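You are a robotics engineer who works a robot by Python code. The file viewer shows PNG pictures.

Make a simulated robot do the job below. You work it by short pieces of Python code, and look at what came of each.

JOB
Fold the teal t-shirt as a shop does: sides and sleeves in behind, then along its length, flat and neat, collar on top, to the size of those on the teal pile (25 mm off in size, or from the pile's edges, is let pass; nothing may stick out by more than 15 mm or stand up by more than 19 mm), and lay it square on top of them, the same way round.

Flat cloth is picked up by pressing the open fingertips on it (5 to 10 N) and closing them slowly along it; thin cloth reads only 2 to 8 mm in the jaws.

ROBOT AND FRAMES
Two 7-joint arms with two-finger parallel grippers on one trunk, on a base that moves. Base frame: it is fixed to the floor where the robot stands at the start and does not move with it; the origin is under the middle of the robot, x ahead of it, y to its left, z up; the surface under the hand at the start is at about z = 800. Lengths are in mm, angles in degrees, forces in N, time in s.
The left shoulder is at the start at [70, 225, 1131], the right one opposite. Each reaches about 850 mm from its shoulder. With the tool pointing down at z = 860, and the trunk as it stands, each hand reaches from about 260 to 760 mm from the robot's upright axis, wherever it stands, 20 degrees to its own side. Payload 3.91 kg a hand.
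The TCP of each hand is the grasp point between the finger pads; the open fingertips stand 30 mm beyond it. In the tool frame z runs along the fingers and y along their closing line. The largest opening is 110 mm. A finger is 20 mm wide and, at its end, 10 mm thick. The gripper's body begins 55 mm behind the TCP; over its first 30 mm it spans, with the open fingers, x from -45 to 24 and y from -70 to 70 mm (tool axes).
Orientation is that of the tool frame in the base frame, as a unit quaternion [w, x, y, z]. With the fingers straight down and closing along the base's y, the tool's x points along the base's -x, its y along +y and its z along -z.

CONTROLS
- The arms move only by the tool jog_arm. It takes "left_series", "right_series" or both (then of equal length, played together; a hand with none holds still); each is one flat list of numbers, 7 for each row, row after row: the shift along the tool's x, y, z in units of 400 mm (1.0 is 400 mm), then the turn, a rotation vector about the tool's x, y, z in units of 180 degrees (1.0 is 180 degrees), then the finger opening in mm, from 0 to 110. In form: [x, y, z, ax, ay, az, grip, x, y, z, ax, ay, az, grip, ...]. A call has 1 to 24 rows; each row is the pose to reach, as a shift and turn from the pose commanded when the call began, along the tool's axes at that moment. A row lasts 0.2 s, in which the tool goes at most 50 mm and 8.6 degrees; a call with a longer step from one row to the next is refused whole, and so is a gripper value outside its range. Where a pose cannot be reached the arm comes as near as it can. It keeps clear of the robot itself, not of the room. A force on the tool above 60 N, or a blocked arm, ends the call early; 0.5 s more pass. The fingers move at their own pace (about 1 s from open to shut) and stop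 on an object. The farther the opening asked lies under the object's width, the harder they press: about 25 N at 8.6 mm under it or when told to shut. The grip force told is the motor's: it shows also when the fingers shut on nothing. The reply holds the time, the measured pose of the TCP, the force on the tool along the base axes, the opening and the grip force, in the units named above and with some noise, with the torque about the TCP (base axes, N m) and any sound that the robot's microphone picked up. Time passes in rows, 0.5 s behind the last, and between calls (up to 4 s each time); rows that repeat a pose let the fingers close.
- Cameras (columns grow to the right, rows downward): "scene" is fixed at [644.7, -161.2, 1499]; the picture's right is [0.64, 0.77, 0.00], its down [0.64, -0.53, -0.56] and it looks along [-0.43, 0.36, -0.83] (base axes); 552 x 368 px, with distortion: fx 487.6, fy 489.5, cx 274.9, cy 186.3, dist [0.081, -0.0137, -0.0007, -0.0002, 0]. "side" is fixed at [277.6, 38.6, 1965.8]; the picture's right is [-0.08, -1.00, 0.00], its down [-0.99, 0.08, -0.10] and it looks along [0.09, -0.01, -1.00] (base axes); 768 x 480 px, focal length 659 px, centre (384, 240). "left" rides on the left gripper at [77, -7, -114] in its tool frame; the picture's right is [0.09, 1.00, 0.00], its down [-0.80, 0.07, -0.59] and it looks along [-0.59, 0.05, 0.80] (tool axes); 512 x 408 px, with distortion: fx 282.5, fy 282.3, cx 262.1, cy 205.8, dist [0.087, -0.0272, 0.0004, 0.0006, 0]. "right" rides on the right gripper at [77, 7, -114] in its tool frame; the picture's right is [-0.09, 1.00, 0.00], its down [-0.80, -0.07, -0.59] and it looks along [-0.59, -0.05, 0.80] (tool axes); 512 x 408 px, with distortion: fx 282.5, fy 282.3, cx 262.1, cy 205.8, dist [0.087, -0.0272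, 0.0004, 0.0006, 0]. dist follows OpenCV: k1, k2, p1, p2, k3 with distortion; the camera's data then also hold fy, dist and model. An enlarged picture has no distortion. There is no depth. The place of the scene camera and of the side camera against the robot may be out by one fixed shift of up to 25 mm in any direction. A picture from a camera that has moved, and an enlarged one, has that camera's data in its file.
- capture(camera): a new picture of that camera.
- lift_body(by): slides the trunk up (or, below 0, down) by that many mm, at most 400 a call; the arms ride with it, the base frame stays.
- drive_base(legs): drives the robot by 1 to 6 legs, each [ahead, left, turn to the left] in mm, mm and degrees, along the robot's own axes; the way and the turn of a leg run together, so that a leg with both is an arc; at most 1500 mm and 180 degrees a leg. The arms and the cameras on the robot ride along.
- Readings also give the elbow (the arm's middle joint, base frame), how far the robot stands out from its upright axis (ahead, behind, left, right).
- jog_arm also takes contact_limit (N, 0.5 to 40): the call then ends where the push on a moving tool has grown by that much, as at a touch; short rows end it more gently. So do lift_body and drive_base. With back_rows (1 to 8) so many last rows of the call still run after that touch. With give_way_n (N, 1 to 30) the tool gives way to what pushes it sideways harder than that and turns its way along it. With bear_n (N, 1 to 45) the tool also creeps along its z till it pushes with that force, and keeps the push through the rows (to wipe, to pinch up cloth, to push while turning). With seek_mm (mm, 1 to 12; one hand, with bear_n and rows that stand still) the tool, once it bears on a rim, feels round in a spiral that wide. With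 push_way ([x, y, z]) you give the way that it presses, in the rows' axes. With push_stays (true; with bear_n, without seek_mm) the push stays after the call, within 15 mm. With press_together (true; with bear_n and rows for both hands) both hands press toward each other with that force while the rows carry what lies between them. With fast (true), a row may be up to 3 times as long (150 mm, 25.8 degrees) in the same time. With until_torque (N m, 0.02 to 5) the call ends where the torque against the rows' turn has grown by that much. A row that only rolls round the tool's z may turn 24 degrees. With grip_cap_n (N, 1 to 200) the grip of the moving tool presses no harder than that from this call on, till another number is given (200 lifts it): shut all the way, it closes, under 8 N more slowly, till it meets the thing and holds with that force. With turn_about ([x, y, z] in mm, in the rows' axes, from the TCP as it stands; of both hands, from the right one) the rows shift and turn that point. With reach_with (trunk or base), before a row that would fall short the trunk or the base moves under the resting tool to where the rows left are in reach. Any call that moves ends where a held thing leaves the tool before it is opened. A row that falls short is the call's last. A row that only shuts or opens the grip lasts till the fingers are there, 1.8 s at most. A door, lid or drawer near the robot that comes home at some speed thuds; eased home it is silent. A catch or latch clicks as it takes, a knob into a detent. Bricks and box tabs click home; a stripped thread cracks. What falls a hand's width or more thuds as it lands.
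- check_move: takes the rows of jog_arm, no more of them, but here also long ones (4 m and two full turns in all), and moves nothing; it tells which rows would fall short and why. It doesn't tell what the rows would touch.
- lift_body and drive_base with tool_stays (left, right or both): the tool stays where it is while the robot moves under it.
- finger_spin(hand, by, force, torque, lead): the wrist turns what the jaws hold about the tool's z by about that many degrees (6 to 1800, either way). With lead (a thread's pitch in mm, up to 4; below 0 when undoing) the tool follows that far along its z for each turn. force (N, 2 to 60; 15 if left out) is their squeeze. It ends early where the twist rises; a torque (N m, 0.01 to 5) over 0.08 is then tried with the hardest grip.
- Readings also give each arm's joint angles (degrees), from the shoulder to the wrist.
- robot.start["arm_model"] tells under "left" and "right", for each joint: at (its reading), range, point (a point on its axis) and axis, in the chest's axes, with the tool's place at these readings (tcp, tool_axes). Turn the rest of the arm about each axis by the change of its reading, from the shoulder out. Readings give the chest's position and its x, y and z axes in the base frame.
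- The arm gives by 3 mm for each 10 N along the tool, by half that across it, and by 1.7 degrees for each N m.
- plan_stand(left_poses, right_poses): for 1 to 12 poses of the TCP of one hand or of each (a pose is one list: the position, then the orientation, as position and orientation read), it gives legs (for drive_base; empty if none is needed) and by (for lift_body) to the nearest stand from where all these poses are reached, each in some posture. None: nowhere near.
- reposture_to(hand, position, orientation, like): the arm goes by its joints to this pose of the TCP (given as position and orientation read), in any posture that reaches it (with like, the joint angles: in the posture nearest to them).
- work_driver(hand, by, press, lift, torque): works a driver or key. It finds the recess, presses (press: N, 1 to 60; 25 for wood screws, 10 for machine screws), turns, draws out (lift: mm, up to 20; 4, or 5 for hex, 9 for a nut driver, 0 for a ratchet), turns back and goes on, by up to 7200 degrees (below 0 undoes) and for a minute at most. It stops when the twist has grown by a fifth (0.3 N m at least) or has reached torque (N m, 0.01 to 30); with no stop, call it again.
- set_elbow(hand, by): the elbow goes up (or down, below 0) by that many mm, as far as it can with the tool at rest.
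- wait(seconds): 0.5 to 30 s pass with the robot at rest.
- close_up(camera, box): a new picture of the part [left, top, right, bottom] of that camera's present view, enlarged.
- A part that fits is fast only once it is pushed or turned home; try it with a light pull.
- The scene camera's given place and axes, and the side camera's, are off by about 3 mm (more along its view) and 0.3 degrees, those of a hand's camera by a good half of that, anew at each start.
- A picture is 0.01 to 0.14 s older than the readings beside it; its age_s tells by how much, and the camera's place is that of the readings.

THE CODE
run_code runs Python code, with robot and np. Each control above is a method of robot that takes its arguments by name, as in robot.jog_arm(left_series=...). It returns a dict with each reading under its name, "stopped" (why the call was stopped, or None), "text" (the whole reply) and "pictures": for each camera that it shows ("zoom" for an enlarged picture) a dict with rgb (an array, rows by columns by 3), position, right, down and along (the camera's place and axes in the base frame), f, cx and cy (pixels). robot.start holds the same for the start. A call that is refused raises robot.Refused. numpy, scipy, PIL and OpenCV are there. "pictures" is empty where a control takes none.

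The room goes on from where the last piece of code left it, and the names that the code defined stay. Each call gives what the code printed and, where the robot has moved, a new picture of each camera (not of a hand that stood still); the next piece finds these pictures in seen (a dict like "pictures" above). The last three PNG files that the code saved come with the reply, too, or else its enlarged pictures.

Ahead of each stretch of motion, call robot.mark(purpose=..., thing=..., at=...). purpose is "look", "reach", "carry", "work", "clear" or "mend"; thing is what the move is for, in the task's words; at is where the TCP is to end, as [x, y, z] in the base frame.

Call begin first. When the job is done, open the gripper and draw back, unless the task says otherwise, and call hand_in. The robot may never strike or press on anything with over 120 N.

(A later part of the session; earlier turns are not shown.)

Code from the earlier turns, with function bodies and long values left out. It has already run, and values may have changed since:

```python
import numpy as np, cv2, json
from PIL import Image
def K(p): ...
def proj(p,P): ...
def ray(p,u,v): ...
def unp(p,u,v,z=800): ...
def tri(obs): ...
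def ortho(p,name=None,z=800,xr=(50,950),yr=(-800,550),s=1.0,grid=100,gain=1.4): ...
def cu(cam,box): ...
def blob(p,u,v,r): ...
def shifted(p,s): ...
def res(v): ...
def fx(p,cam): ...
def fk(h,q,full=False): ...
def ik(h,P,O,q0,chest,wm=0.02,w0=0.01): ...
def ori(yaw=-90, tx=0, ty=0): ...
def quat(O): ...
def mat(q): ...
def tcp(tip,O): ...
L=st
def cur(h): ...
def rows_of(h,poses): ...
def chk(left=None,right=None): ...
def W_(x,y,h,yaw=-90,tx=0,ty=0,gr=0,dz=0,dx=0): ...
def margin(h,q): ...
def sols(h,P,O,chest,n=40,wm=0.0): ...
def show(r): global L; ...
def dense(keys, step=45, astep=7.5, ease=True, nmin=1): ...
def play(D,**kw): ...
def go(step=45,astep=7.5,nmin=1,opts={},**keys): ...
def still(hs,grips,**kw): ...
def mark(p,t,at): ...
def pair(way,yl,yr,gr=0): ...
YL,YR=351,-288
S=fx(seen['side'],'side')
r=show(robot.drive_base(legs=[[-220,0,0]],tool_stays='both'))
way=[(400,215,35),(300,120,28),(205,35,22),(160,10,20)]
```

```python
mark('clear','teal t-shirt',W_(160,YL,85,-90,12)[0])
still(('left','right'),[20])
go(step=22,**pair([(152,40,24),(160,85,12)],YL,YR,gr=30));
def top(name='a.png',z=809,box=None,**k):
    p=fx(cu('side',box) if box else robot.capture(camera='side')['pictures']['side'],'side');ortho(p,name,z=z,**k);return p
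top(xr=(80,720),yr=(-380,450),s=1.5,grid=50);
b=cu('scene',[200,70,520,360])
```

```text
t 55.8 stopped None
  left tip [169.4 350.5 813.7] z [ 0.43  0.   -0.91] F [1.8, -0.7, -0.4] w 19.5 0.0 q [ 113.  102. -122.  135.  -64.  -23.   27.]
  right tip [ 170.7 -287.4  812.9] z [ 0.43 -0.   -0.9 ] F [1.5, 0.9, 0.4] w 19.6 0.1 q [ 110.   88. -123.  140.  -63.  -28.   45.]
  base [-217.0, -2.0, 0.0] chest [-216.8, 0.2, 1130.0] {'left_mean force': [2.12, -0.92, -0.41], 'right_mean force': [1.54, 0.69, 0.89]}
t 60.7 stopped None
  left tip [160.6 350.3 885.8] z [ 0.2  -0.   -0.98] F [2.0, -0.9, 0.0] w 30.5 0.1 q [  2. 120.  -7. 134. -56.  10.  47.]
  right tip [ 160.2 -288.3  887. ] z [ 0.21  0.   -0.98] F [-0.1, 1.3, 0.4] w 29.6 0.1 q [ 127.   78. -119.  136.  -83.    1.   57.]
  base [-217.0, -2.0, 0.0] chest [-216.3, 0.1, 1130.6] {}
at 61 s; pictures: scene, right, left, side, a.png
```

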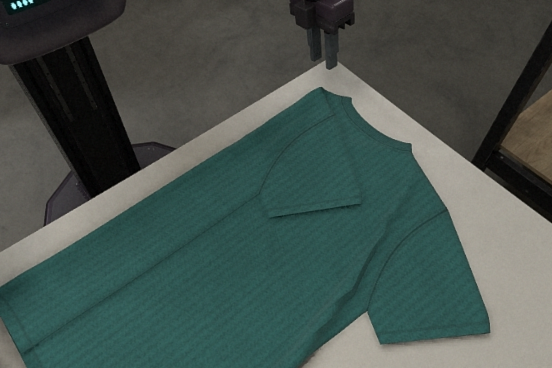

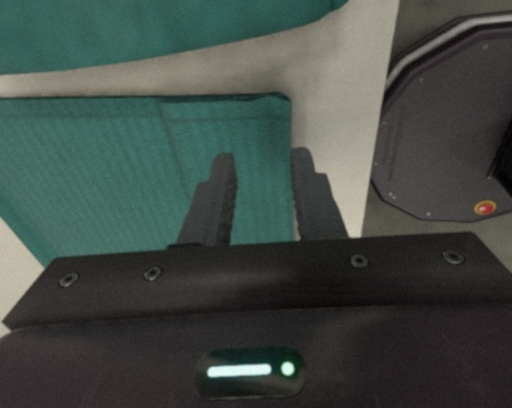

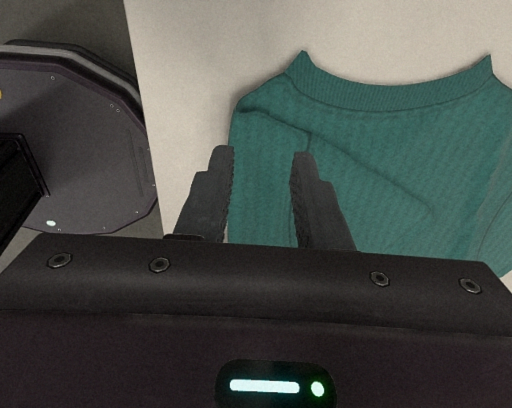

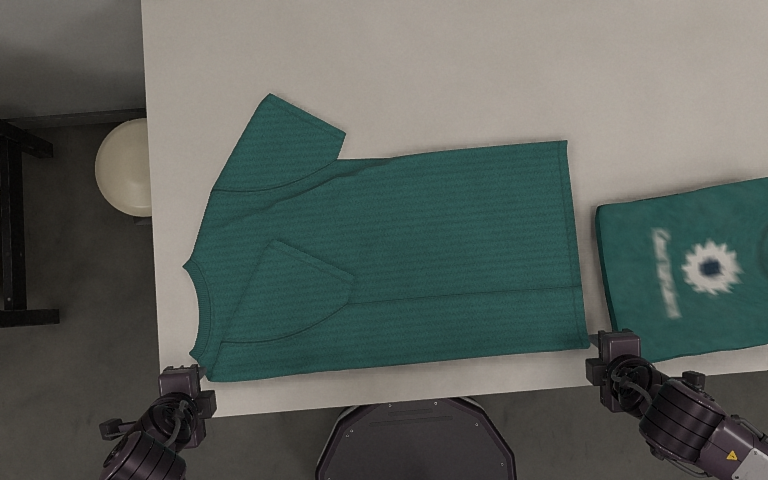

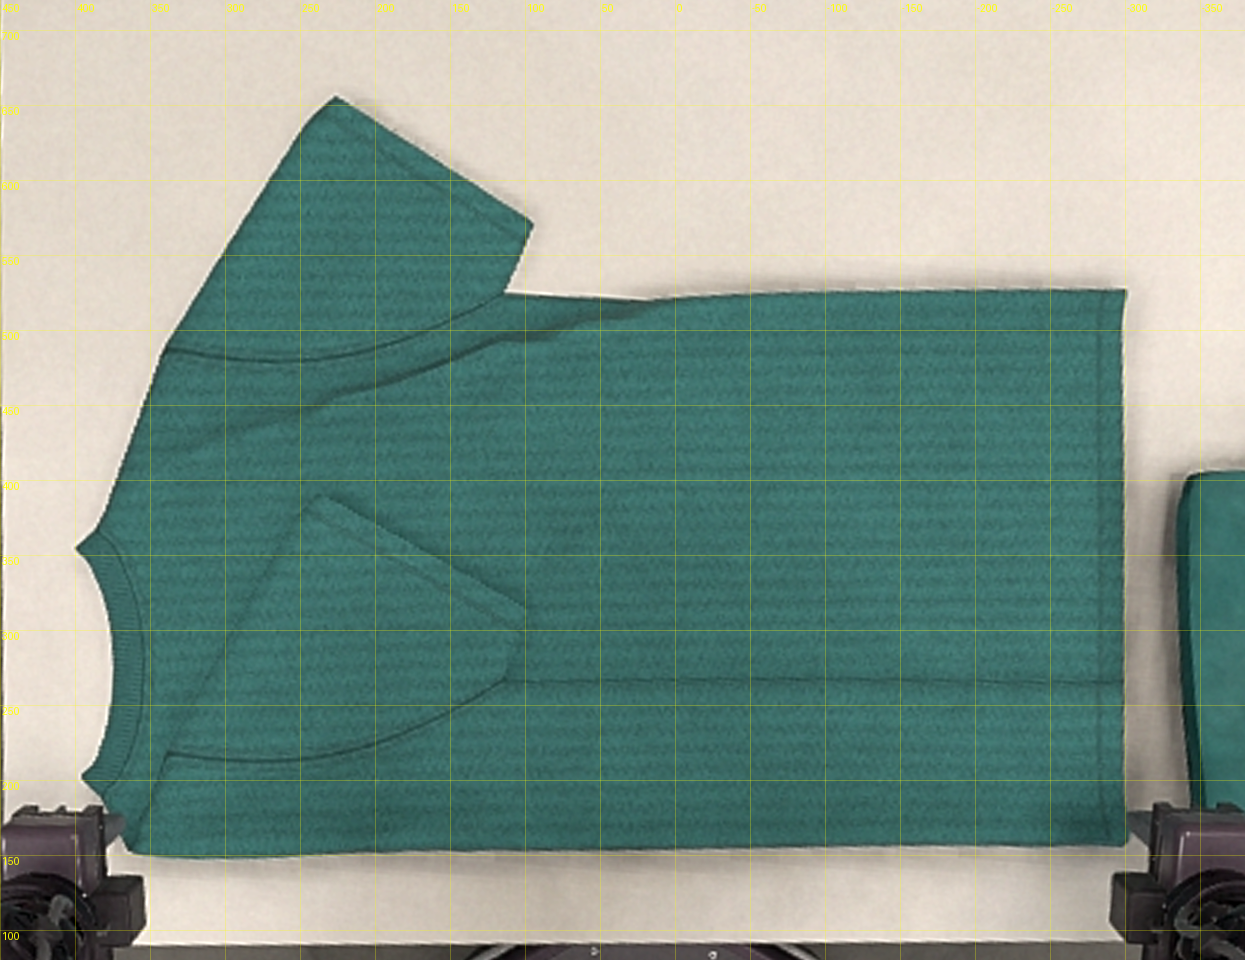

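```python
for dx in (200,215):
    chk(left=[W_(450,300,80,-90,gr=40,dx=-dx),W_(550,240,60,-90,gr=40,dx=-dx),W_(616,211,30,-90,gr=40,dx=-dx),W_(616,211,0,-90,gr=40,dx=-dx)],
        right=[W_(420,-286,80,90,gr=40,dx=-dx),W_(470,-286,60,90,gr=40,dx=-dx),W_(503,-286,30,90,gr=40,dx=-dx),W_(503,-286,0,90,gr=40,dx=-dx)])
print(L['left_elbow'],L['right_elbow'])
b=cu('scene',[250,130,500,368]);Image.fromarray(np.clip(b['rgb']*1.6,0,255).astype(np.uint8)).resize((1104,736)).save('b.png')
```

```text
left hand would fall short: row 2, 3, 4 (row 2: joint 1, 2 at its end (1 is at the shoulder); short by 5.0 mm and 0.0 degrees; another posture of the arm reaches the last pose; with reach_with the robot looks for a place from which the rows are in reach)
left hand would fall short: row 3, 4 (row 3: joint 1, 2 at its end (1 is at the shoulder); short by 70.0 mm and 0.0 degrees; another posture of the arm reaches the last pose; with reach_with the robot looks for a place from which the rows are in reach)
[-134.0, 485.0, 1281.0] [-80.0, -515.0, 1171.0]
at 61 s; pictures: scene, side, b.png
```

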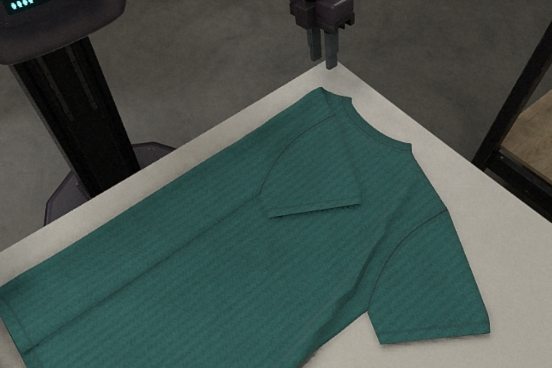

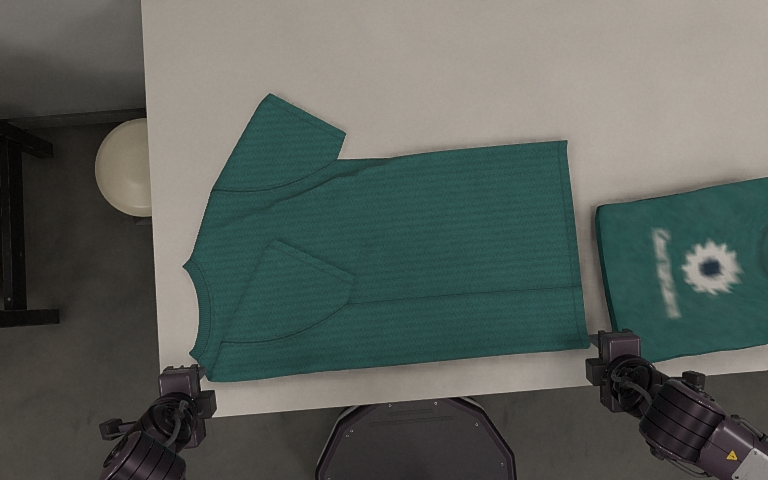

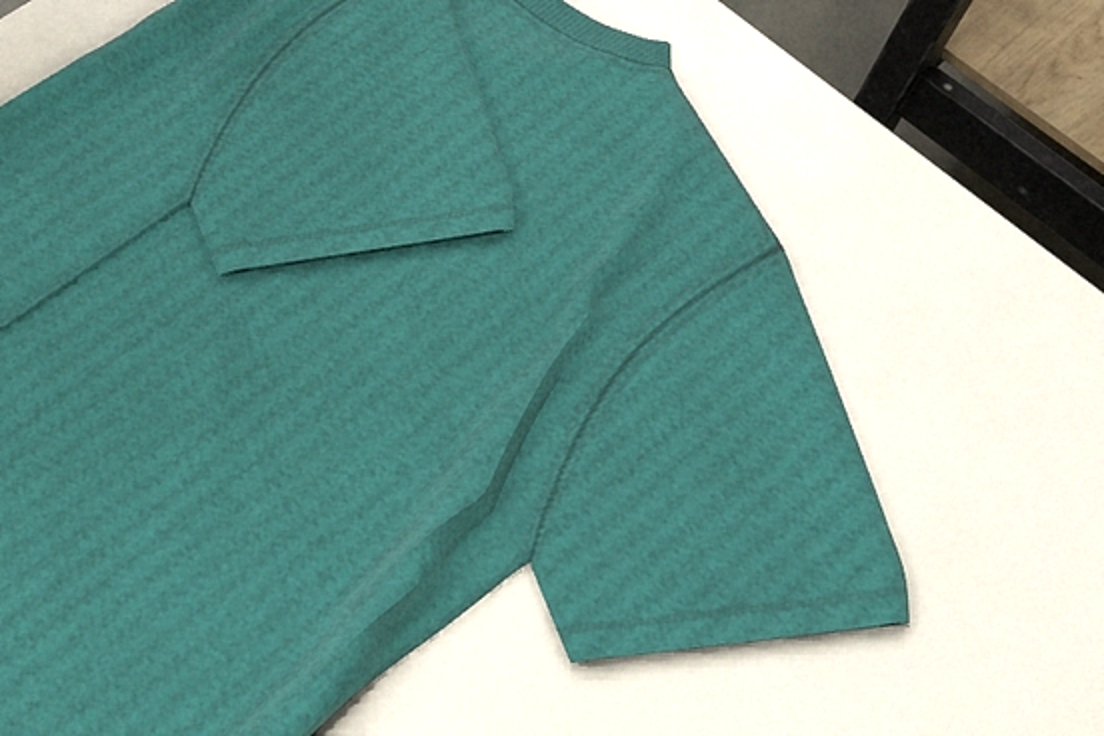

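```python
mark('reach','teal t-shirt',W_(616,211,0)[0])
show(robot.drive_base(legs=[[195,-40,0]]))
def preview(h,P,O,q0):
    c=np.array(L['chest position']);A=np.array(L['chest axes']).T
    q,e=ik(h,A.T@(P-c),A.T@O,np.array(q0,float),np.zeros(3));print(h,np.round(q),round(e,1))
    qa=np.array(L[h+'_joint angles'])
    for s in np.linspace(0,1,7):
        p,o,pts=fk(h,qa+s*(q-qa),1);print('   tip',np.round(A@(p+30*o[:,2])+c),np.round(A@o[:,2],2),np.round(A@pts[3]+c))
    return q
P,O,_=W_(600,220,110,-90)
ql=preview('left',P,O,[112,25,-130,60,-72,30,35])
```

```text
t 63.1 stopped None
  left tip [352.2 312.4 886.4] z [ 0.21 -0.   -0.98] F [2.5, 0.5, -0.8] w 30.5 0.1 q [  2. 120.  -7. 133. -56.  10.  47.]
  right tip [ 352.6 -326.7  887.2] z [ 0.21  0.01 -0.98] F [0.0, 1.9, 0.3] w 29.6 0.0 q [ 127.   78. -119.  136.  -83.    1.   57.]
  base [-22.4, -38.3, -0.1] chest [-24.4, -39.0, 1130.6] {}
left [ 115.   19. -135.   56.  -74.   39.   33.] 0.0
   tip [350. 312. 888.] [ 0.21 -0.   -0.98] [  56.  445. 1282.]
   tip [372. 327. 858.] [ 0.22 -0.25 -0.94] [  36.  479. 1195.]
   tip [398. 283. 811.] [ 0.16 -0.5  -0.85] [  71.  484. 1115.]
   tip [426. 208. 778.] [ 0.01 -0.63 -0.78] [ 148.  461. 1074.]
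   tip [458. 158. 769.] [-0.15 -0.57 -0.81] [ 233.  414. 1087.]
   tip [514. 165. 798.] [-0.18 -0.34 -0.92] [ 294.  348. 1150.]
   tip [600. 220. 912.] [ 0.  0. -1.] [ 308.  272. 1240.]
at 63 s; pictures: scene, right, left, side
```

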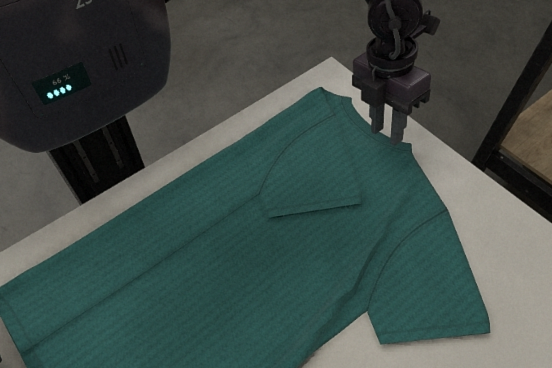

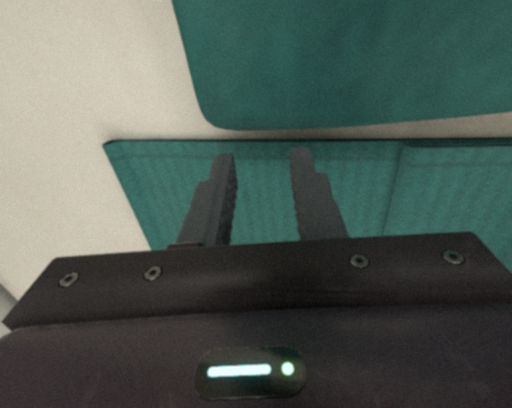

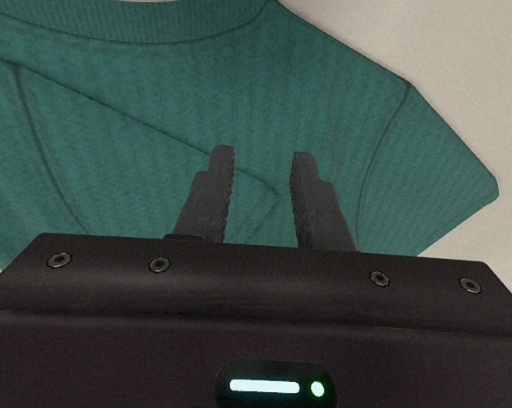

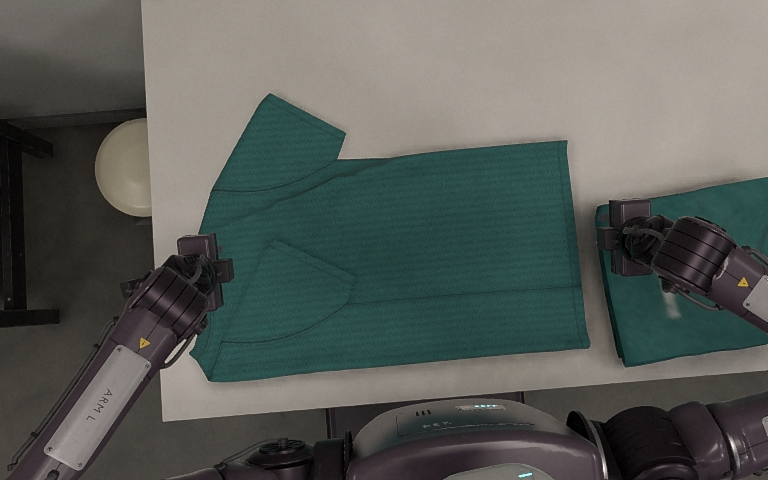

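```python
mark('reach','teal t-shirt',W_(616,211,30)[0])
go(step=35,left=[W_(390,320,185,-90,8,gr=40)],right=[W_(503,-286,60,90,gr=40)])
P,O,_=W_(600,222,150,-90)
ql=preview('left',P,O,[112,25,-130,60,-72,30,35])
```

```text
t 65.0 stopped None
  left tip [390.4 320.6 986.9] z [ 0.14  0.   -0.99] F [3.2, 1.3, -2.2] w 40.5 0.0 q [ -2. 131.   8. 121. -63.  32.  45.]
  right tip [ 503.5 -285.2  861.8] z [-0.  0. -1.] F [-0.4, 1.2, 1.0] w 39.6 0.1 q [ 113.   41. -120.   91.  -76.   17.   47.]
  base [-22.4, -38.2, -0.1] chest [-22.9, -38.5, 1130.5] {}
left [ 120.   17. -139.   55.  -75.   45.   31.] 0.0
   tip [387. 320. 988.] [ 0.14  0.   -0.99] [  68.  410. 1330.]
   tip [391. 376. 959.] [ 0.23 -0.3  -0.92] [  26.  466. 1240.]
   tip [411. 345. 891.] [ 0.22 -0.59 -0.78] [  52.  486. 1143.]
   tip [445. 254. 838.] [ 0.06 -0.74 -0.67] [ 132.  470. 1087.]
   tip [474. 174. 818.] [-0.14 -0.7  -0.7 ] [ 227.  421. 1096.]
   tip [521. 164. 837.] [-0.2  -0.43 -0.88] [ 294.  349. 1165.]
   tip [600. 222. 952.] [ 0. -0. -1.] [ 303.  262. 1262.]
at 65 s; pictures: scene, right, left, side
```

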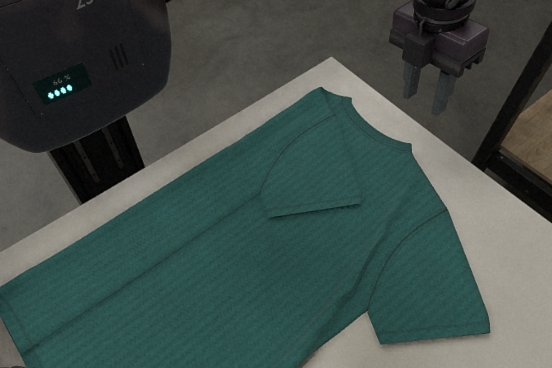

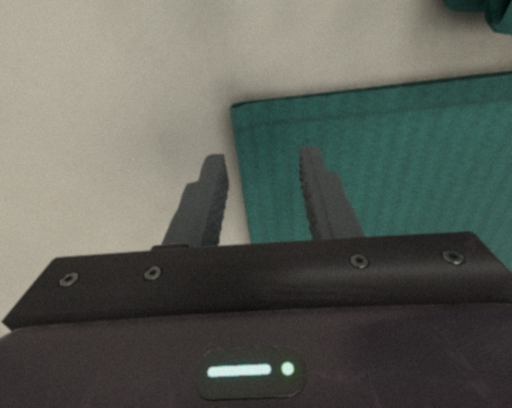

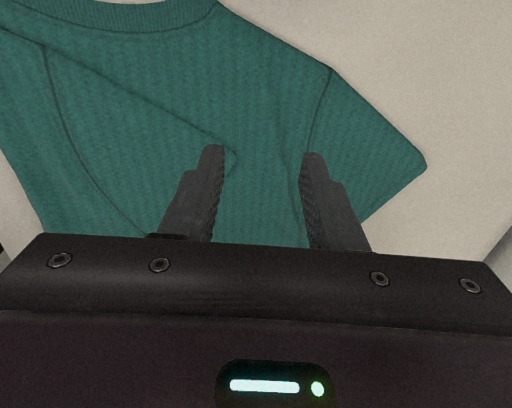

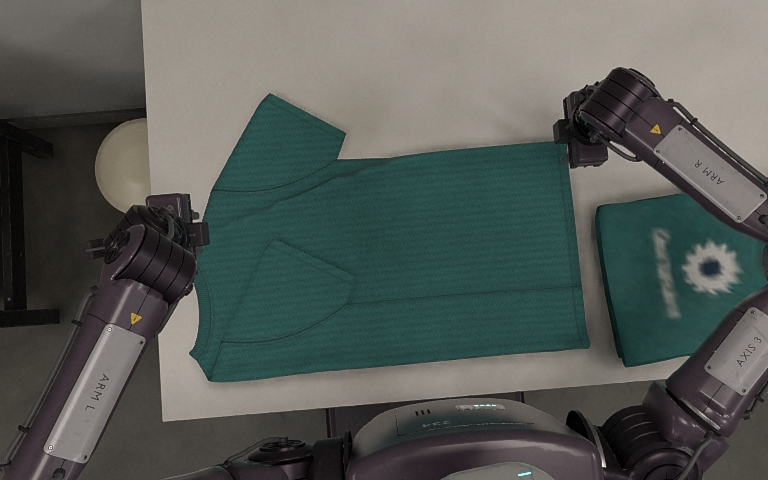

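```python
P,O,_=W_(595,225,175,-90,8)
ql=preview('left',P,O,[115,25,-130,60,-72,30,35])
r=show(robot.reposture_to(hand='left',position=[float(x) for x in P],orientation=quat(O),like=[float(x) for x in ql]))
pl=robot.capture(camera='left')['pictures']['left'];pr=robot.capture(camera='right')['pictures']['right']
ortho(pl,'a.png',z=807,xr=(450,720),yr=(60,360),s=2,grid=50);ortho(pr,'b.png',z=807,xr=(350,600),yr=(-380,-180),s=2,grid=50);
```

```text
left [ 125.   28. -130.   69.  -74.   32.   37.] 0.0
   tip [387. 320. 988.] [ 0.14  0.   -0.99] [  68.  410. 1330.]
   tip [394. 375. 972.] [ 0.26 -0.25 -0.93] [  21.  462. 1248.]
   tip [419. 353. 920.] [ 0.29 -0.5  -0.82] [  39.  485. 1159.]
   tip [459. 273. 880.] [ 0.18 -0.65 -0.74] [ 110.  478. 1105.]
   tip [495. 193. 869.] [ 0.03 -0.63 -0.77] [ 199.  443. 1113.]
   tip [536. 171. 887.] [-0.02 -0.4  -0.91] [ 263.  385. 1180.]
   tip [595. 225. 977.] [ 0.14 -0.   -0.99] [ 273.  313. 1277.]
t 70.1 stopped None
  left tip [595.4 224.7 976.7] z [ 0.14 -0.   -0.99] F [1.1, 0.0, -0.5] w 40.5 0.1 q [ 126.   28. -129.   70.  -74.   31.   37.]
  right tip [ 503.5 -286.   861.9] z [ 0.  0. -1.] F [0.5, 1.9, 0.3] w 39.6 0.0 q [ 114.   41. -120.   91.  -76.   17.   47.]
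  base [-22.4, -38.2, -0.1] chest [-21.7, -39.3, 1129.9] {}
at 70 s; pictures: scene, left, side, a.png, b.png
```

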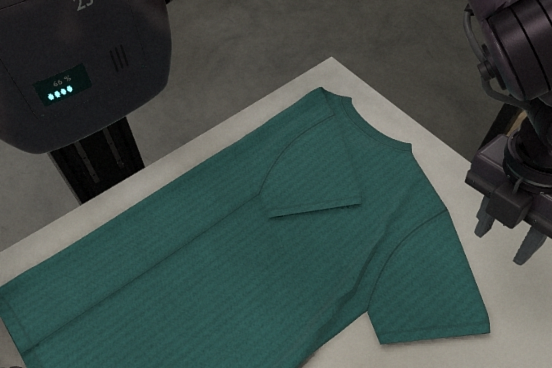

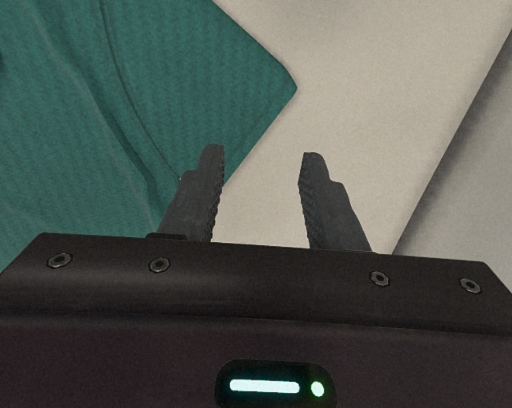

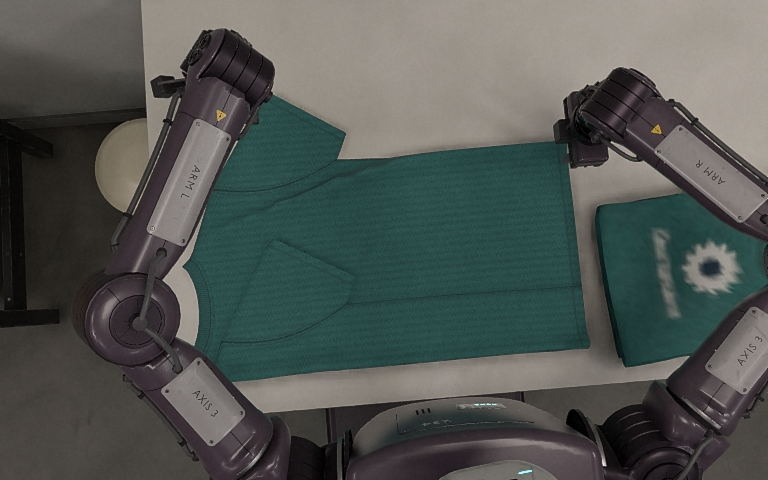

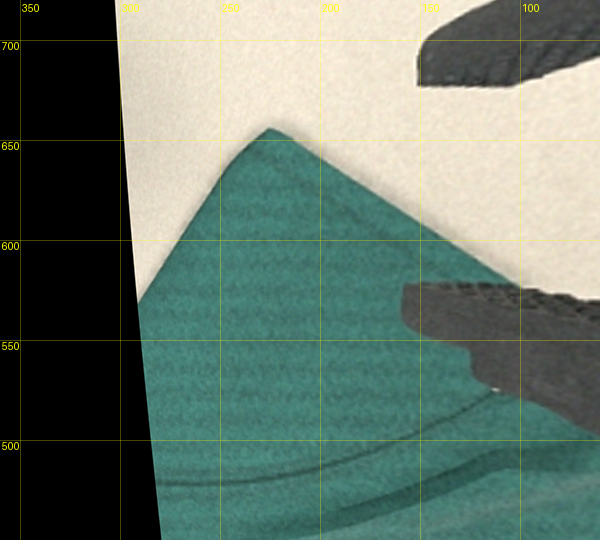

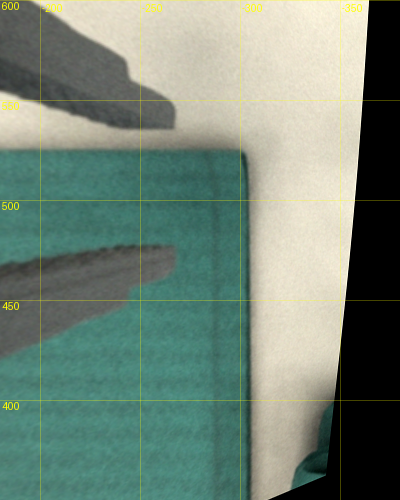

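```python
YL,YR=214,-285
kl=[W_(617,YL,45,-90,gr=40),W_(617,YL,9,-90,gr=40)];kr=[W_(500,YR,25,90,gr=40),W_(500,YR,9,90,gr=40)]
r=chk(kl,kr)
if 'every row' in r['text']:
    mark('reach','teal t-shirt',W_(617,YL,0)[0])
    go(step=35,left=kl,right=kr)
    still(('left','right'),[40]*5,bear_n=7)
    mark('work','teal t-shirt',cur('left')[0])
    still(('left','right'),[32,24,15,0],bear_n=7)
    a=cu('left',[150,60,380,240]);b=cu('right',[150,60,380,240])
```

```text
every row is in reach
t 72.3 stopped None
  left tip [617.9 214.1 811.4] z [ 0.01  0.   -1.  ] F [1.5, 1.3, -0.4] w 40.5 0.0 q [ 103.   18. -132.   50.  -66.   33.   35.]
  right tip [ 500.  -285.7  810.6] z [ 0.  0. -1.] F [-0.5, 0.9, 1.6] w 39.6 0.0 q [ 108.   42. -120.   91.  -71.   13.   48.]
  base [-22.4, -38.2, -0.1] chest [-21.4, -39.3, 1129.9] {}
t 73.8 stopped None
  left tip [617.9 214.4 802.4] z [ 0.01 -0.   -1.  ] F [0.7, 0.8, 8.4] w 40.5 0.2 q [ 101.   18. -132.   49.  -66.   32.   35.]
  right tip [ 499.4 -286.   804.6] z [ 0.  0. -1.] F [-0.3, 0.8, 1.3] w 39.6 0.1 q [ 107.   41. -121.   90.  -70.   12.   48.]
  base [-22.4, -38.2, 0.0] chest [-22.7, -39.9, 1130.0] {'left_mean force': [1.37, 0.86, 3.02], 'right_mean force': [-0.61, 0.73, 1.9]}
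t 80.9 stopped None
  left tip [618.5 214.3 802.6] z [ 0.01 -0.   -1.  ] F [-0.3, 1.2, 6.5] w 4.5 2.7 q [ 101.   18. -132.   49.  -66.   32.   35.]
  right tip [ 500.  -284.8  802.5] z [-0.  0. -1.] F [-0.8, 0.6, 7.0] w 5.2 2.5 q [ 106.   41. -120.   90.  -70.   12.   48.]
  base [-22.4, -38.2, -0.1] chest [-23.0, -39.4, 1129.9] {'left_mean force': [0.92, 0.82, 6.97], 'right_mean force': [-0.86, 0.65, 6.88]}
at 81 s; pictures: scene, right, left, side, 060_zoom.png, 061_zoom.png
```

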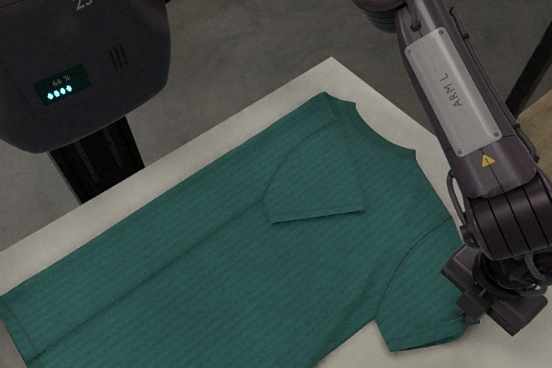

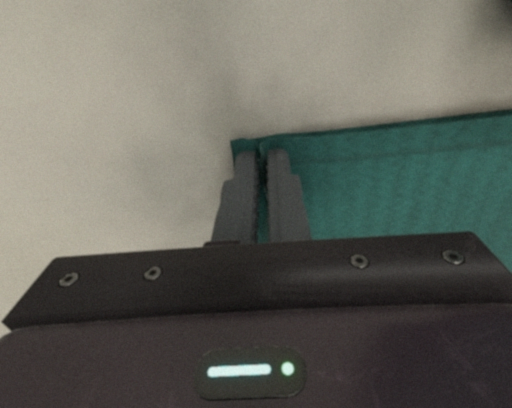

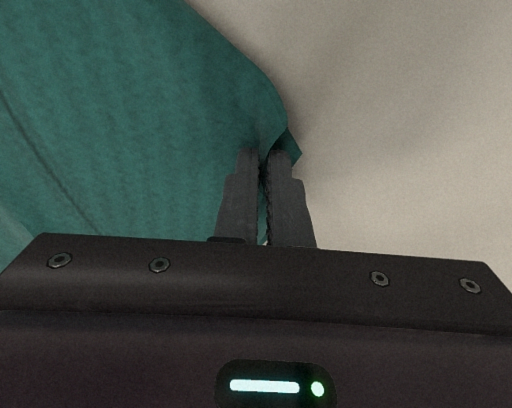

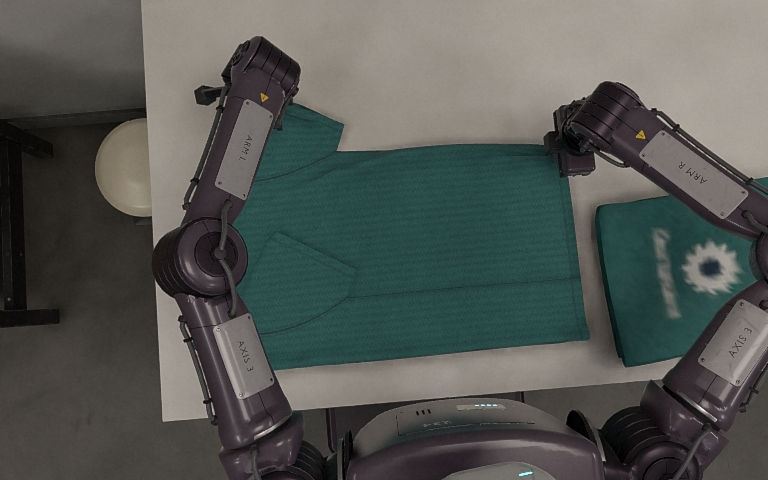

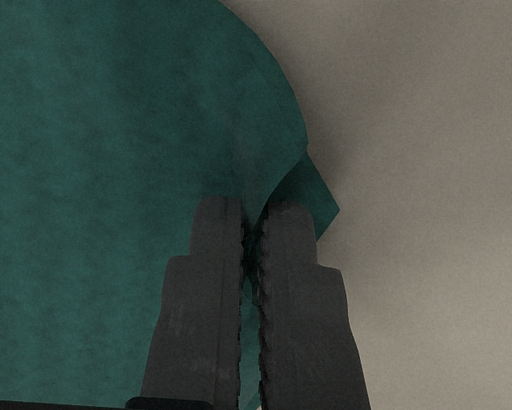

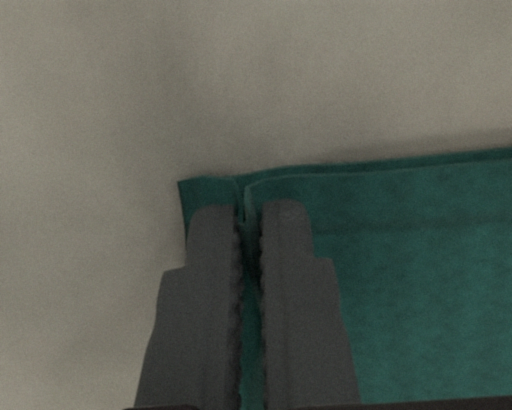

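```python
def edges_x(p,ys,z=812,xr=(100,720)):
    out={}
    for y in ys:
        xs=np.arange(xr[0],xr[1],.5);uv=proj(p,np.stack([xs,np.full_like(xs,y),np.full_like(xs,z)],-1)).astype(np.float32)
        c=cv2.remap(p['rgb'],uv[None,:,0],uv[None,:,1],cv2.INTER_LINEAR)[0].astype(float)
        m=(c[:,1]-c[:,0])/(c[:,1]+1)>0.25
        out[y]=(xs[m].min(),xs[m].max()) if m.any() else None
    return out
p=top(xr=(80,720),yr=(-380,450),s=1.5,grid=50)
print(edges_x(p,[220,150,50,-50,-150,-230,-290]))
sc=fx(robot.capture(camera='scene')['pictures']['scene'],'scene');print(edges_x(sc,[350,300,220,150,50,-50,-150],xr=(105,400)))
print(np.round(unp(sc,356,102,809)),np.round(unp(sc,415,149,809)))
```

```text
{220: (np.float64(164.5), np.float64(590.0)), 150: (np.float64(165.5), np.float64(615.0)), 50: (np.float64(166.0), np.float64(533.5)), -50: (np.float64(167.5), np.float64(534.0)), -150: (np.float64(170.5), np.float64(530.0)), -230: (np.float64(171.0), np.float64(523.0)), -290: (np.float64(171.5), np.float64(522.0))}
{350: (np.float64(158.0), np.float64(399.5)), 300: (np.float64(159.5), np.float64(399.5)), 220: (np.float64(159.5), np.float64(399.5)), 150: (np.float64(160.5), np.float64(399.5)), 50: (np.float64(160.0), np.float64(399.5)), -50: (np.float64(161.5), np.float64(399.5)), -150: (np.float64(163.5), np.float64(399.5))}
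[218. 393. 809.] [368. 393. 809.]
at 81 s; pictures: a.png
```

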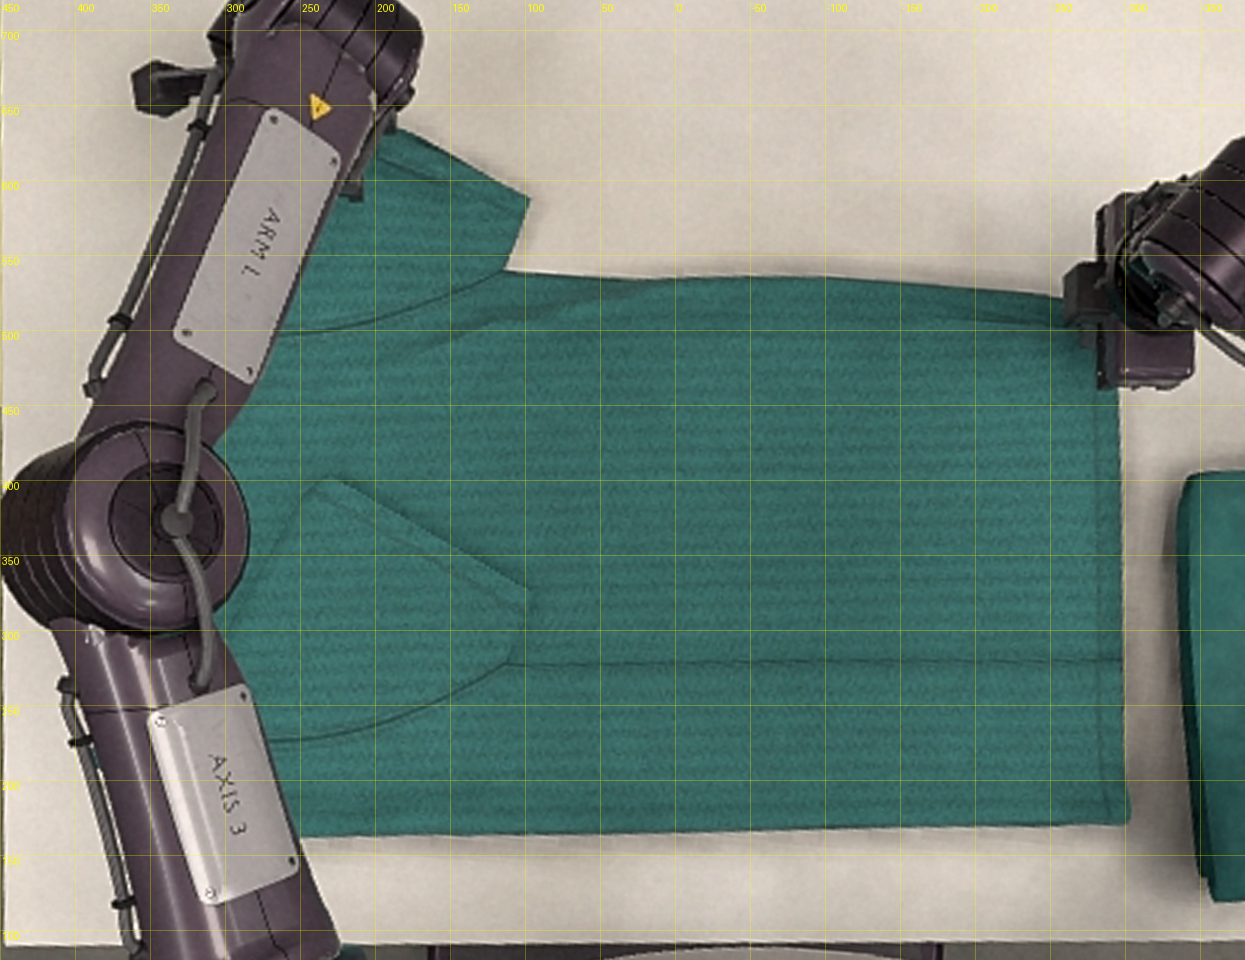

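```python
def segpts(h,q):
    P,O,pts=fk(h,q,1);chain=[pts[1],pts[3],pts[4],pts[5],P-55*O[:,2]]
    out=[a+(b-a)*t for a,b in zip(chain,chain[1:]) for t in np.linspace(0,1,8)]
    return np.array(out)
c0=np.array([0,0,1131.])
for bx in (-130,-190):
  for tr in (0,100):
    print('base',bx,'trunk',tr)
    q={'left':np.array([120,30,-130,100,-75,20,0.]),'right':np.array([110,25,-130,70,-70,25,-40.])}
    for y in (-300,-200,-100,0,100,200):
        s='';
        for h,x,yaw in (('left',198,180),('right',415,180)):
            P,O,_=W_(x-bx,y,15,yaw);q[h],e=ik(h,P,O,q[h],c0+[0,0,tr],wm=0.05,w0=0.002)
            s+=f" {h} {np.round(q[h]).astype(int)} e{e:.0f} m{margin(h,q[h]).min():.0f}"
        A,B=segpts('left',q['left']),segpts('right',q['right'])
        print(y,s,'gap',round(np.linalg.norm(A[:,None]-B[None],axis=2).min()))
```

```text
base -130 trunk 0
-300  left [ 84 -23 -90  70 -76  -6   2] e63 m0 right [ 108   42 -125   82  -70   17  -51] e0 m14 gap 174
-200  left [ 92 -23 -95  73 -84   3   7] e2 m0 right [ 108   30 -124   84  -67   18  -37] e0 m17 gap 136
-100  left [ 112   -8 -111  102  -62   16   20] e0 m15 right [ 107   16 -123   80  -65   22  -27] e0 m19 gap 167
0  left [ 114    9 -115  119  -60   11   17] e0 m24 right [ 105    0 -122   68  -65   26  -20] e0 m19 gap 163
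100  left [ 114   30 -119  130  -64    6    6] e0 m14 right [ 103  -21 -128   46  -65   37  -18] e0 m2 gap 138
200  left [ 115   54 -122  135  -72    2  -13] e0 m9 right [  93  -23 -106   40  -71   14  -24] e44 m0 gap 166
base -130 trunk 100
-300  left [ 58 -23 -83  60 -75 -34 -18] e61 m0 right [  90   41 -114   73  -66    7  -56] e0 m18 gap 187
-200  left [ 70 -23 -94  63 -84 -18  -4] e3 m0 right [  91   30 -116   75  -65    7  -43] e0 m19 gap 134
-100  left [  91   -9 -114   93  -66    0   12] e0 m14 right [  91   15 -117   70  -65    9  -33] e0 m19 gap 161
0  left [  94    8 -118  110  -62   -5    9] e0 m22 right [  89   -1 -117   57  -67   13  -28] e0 m17 gap 155
100  left [  93   29 -120  120  -64  -11   -2] e0 m20 right [  87  -23 -128   35  -63   27  -24] e4 m0 gap 127
200  left [  88   54 -115  125  -68  -16  -22] e0 m16 right [ 54 -23 -39  33 -57 -67 -81] e45 m0 gap 184
base -190 trunk 0
-300  left [ 85 -23 -91  62 -74  -4  -6] e65 m0 right [ 104   30 -126   61  -70   25  -59] e0 m14 gap 152
-200  left [ 91 -23 -96  62 -84   4  -5] e5 m0 right [ 104   20 -126   63  -68   25  -46] e0 m16 gap 101
-100  left [ 110   -8 -114   91  -63   19   10] e0 m15 right [ 103    7 -126   58  -67   29  -37] e0 m17 gap 127
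0  left [ 112   10 -117  108  -61   14    7] e0 m23 right [ 101  -11 -131   43  -66   38  -31] e0 m12 gap 114
100  left [ 113   29 -120  118  -64    9   -3] e0 m20 right [ 104  -23 -145   41  -45   50   -8] e19 m0 gap 119
200  left [ 114   49 -123  123  -70    6  -20] e0 m14 right [  99  -23 -125   40  -53   31  -14] e66 m0 gap 147
base -190 trunk 100
-300  left [ 61 -23 -81  53 -72 -32 -26] e66 m0 right [  87   28 -116   50  -67   15  -64] e0 m17 gap 169
-200  left [ 68 -23 -87  51 -84 -23 -18] e7 m0 right [  88   19 -117   53  -67   15  -53] e0 m17 gap 107
-100  left [  90   -9 -114   82  -66    4    1] e0 m14 right [  87    5 -118   45  -67   17  -45] e0 m17 gap 118
0  left [  94    9 -118   99  -63    0   -1] e0 m21 right [  87  -16 -137   31  -59   37  -32] e0 m7 gap 96
100  left [  93   28 -118  109  -64   -6  -11] e0 m20 right [  90  -23 -145   35  -43   41  -11] e28 m0 gap 113
200  left [  91   49 -116  114  -67   -9  -27] e0 m17 right [  84  -23 -119   32  -53   16  -25] e75 m0 gap 145
at 81 s; pictures: none, as the robot has not moved
```

```python
def arc(ths):
    kl=[];kr=[]
    for th in ths:
        t=np.radians(th);tl=25*th/180
        kl.append(W_(442.5+174*np.cos(t),214,18*th/180+150*np.sin(t),-90,tl))
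        kr.append(W_(449+50*np.cos(t),-286,12*th/180+52*np.sin(t),90,tl))
    return dict(left=kl,right=kr)
mark('work','teal t-shirt',arc([180])['left'][0][0])
r=go(step=22,**arc([15,35,60,85]))
if L['left_width']>1.5 and L['right_width']>1.5:
    show(robot.drive_base(legs=[[-118,-90,0]],tool_stays='both'))
    chk(**arc([110,135,160,180]))
```

```text
t 83.8 stopped None
  left tip [457.1 214.6 956.6] z [ 0.2   0.   -0.98] F [1.1, 0.1, 0.4] w 2.4 25.1 q [ 136.   53. -124.  114.  -76.   16.   57.]
  right tip [ 453.6 -286.1  857.2] z [ 0.2  -0.01 -0.98] F [0.5, 1.8, 0.2] w 2.5 24.8 q [ 115.   56. -118.  115.  -72.   -0.   58.]
  base [-22.4, -38.2, -0.1] chest [-22.9, -38.9, 1130.8] {}
t 87.7 stopped None
  left tip [457.3 215.5 955.3] z [ 0.2  -0.   -0.98] F [0.0, -1.2, -1.0] w 2.4 25.0 q [ 128.   44. -130.   79.  -72.   22.   32.]
  right tip [ 454.5 -285.3  856.2] z [ 0.2  -0.01 -0.98] F [2.1, 1.4, 0.9] w 2.5 25.4 q [ 108.   28. -115.   84.  -69.    7.   56.]
  base [-145.8, -129.0, 0.2] chest [-138.2, -128.9, 1130.5] {}
every row is in reach
at 88 s; pictures: scene, right, left, side
```

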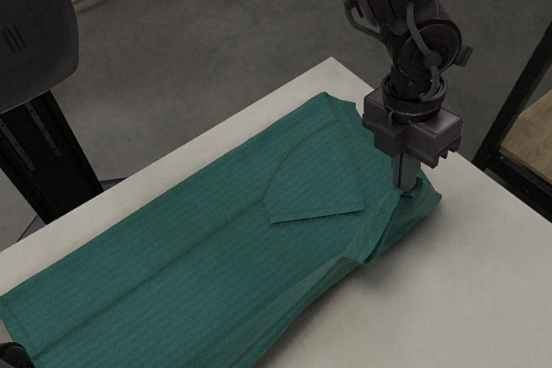

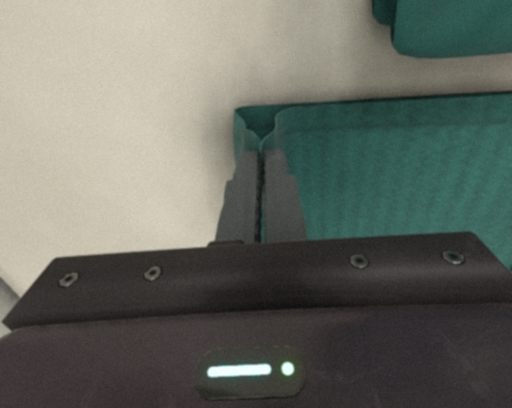

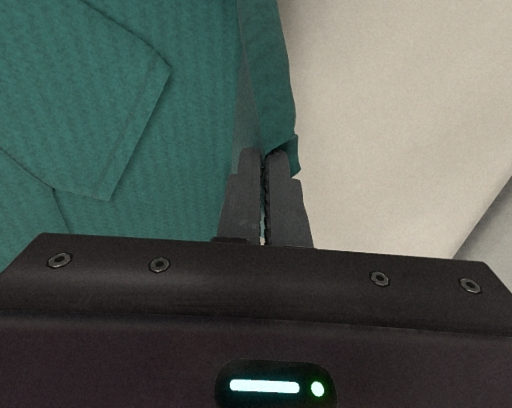

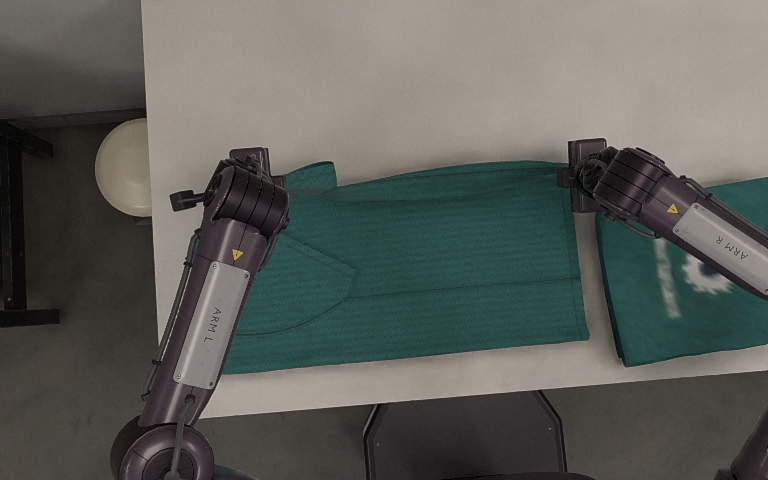

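```python
def save(p,n,g=1.7,k=2): 
    I=Image.fromarray(np.clip(p['rgb']*g,0,255).astype(np.uint8));I.resize((int(I.width*k),int(I.height*k)),Image.BICUBIC).save(n)
zr=cu('right',[190,70,350,200]);save(zr,'a.png',k=1.5)
zs_=cu('scene',[230,130,470,368]);save(zs_,'b.png')
zt=cu('side',[270,120,620,300]);save(zt,'c.png',k=1.5)
```

```text
at 89 s; pictures: a.png, b.png, c.png
```

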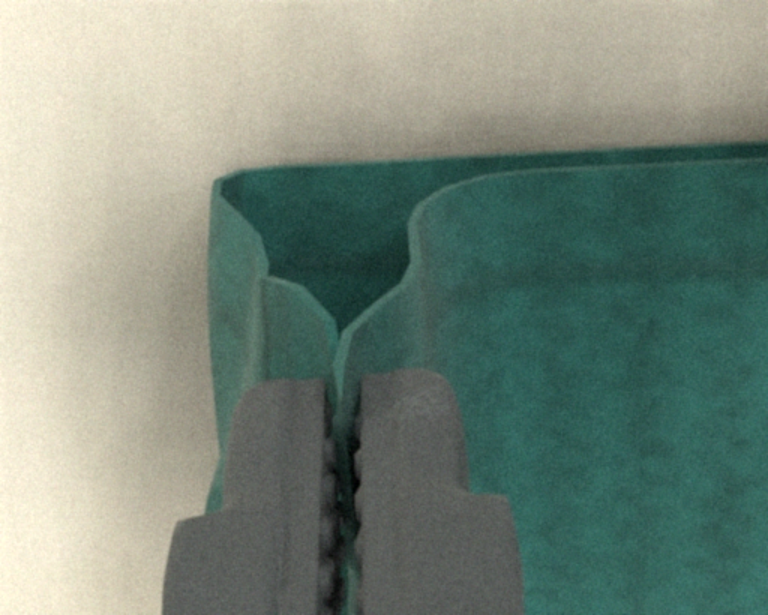

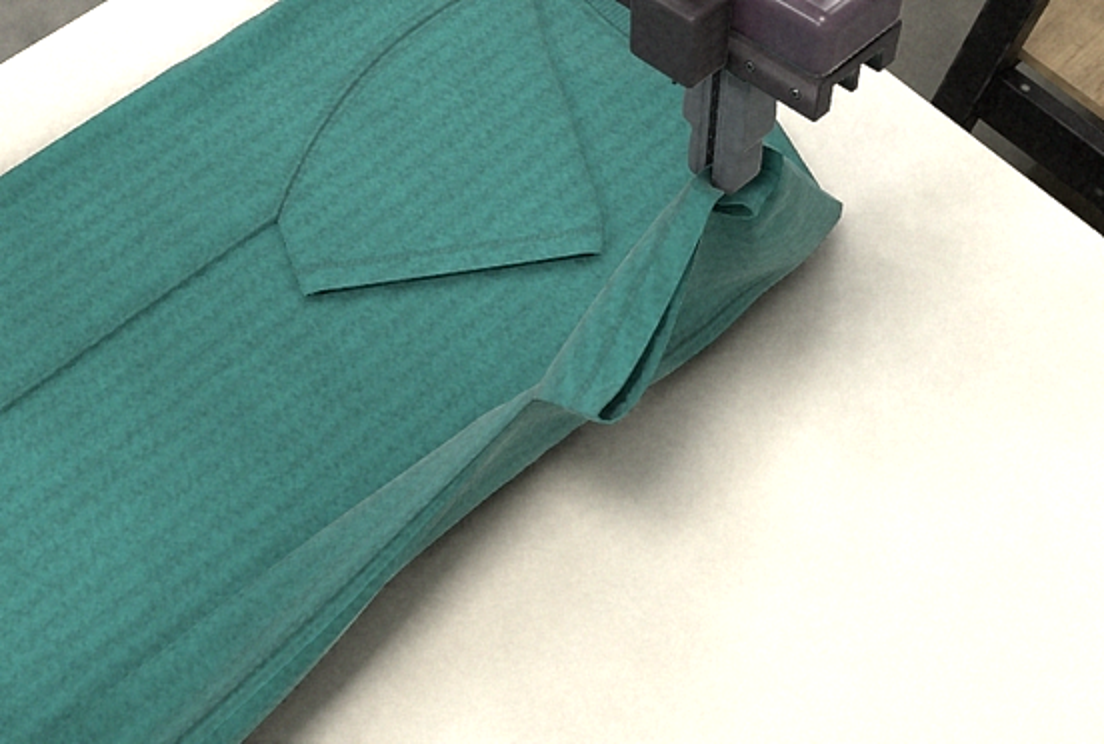

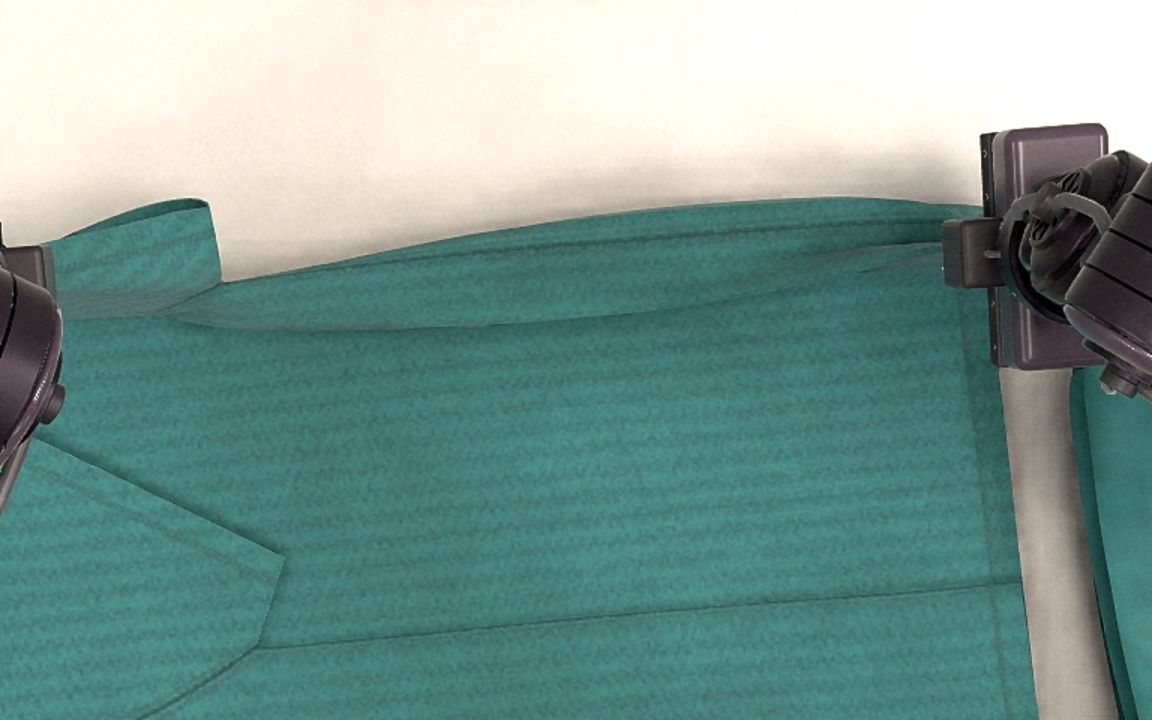

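```python
kl=[W_(390,215,145,-90,16),W_(320,215,100,-90,20),W_(280,215,50,-90,23)]
kr=[W_(420,-287,58,90,16),W_(385,-287,46,90,20),W_(362,-287,28,90,23)]
mark('work','teal t-shirt',kl[-1][0])
go(step=20,left=kl,right=kr)
p=top(xr=(80,560),yr=(-380,450),s=1.5,grid=50,z=812)
print(edges_x(p,[350,300,220,150,50,-50,-150,-230,-290]))
save(cu('scene',[180,70,470,368]),'b.png');save(cu('right',[130,50,400,240]),'c.png',k=1.5)
```

```text
t 92.1 stopped None
  left tip [280.6 213.7 852. ] z [ 0.39  0.   -0.92] F [2.6, 1.2, -0.2] w 2.4 25.2 q [ 127.   91. -127.  130.  -72.  -15.   37.]
  right tip [ 361.9 -286.6  829.9] z [ 0.39 -0.   -0.92] F [2.0, 1.4, -0.2] w 2.5 25.2 q [ 107.   43. -115.  116.  -65.  -16.   71.]
  base [-145.8, -128.9, 0.2] chest [-139.9, -129.1, 1130.1] {}
{350: (np.float64(220.5), np.float64(434.5)), 300: (np.float64(212.5), np.float64(433.5)), 220: (np.float64(301.5), np.float64(438.0)), 150: (np.float64(165.5), np.float64(436.5)), 50: (np.float64(165.5), np.float64(437.5)), -50: (np.float64(167.5), np.float64(439.0)), -150: (np.float64(170.5), np.float64(444.5)), -230: (np.float64(171.0), np.float64(446.0)), -290: (np.float64(172.0), np.float64(444.5))}
at 92 s; pictures: scene, right, left, side, a.png, b.png, c.png
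```

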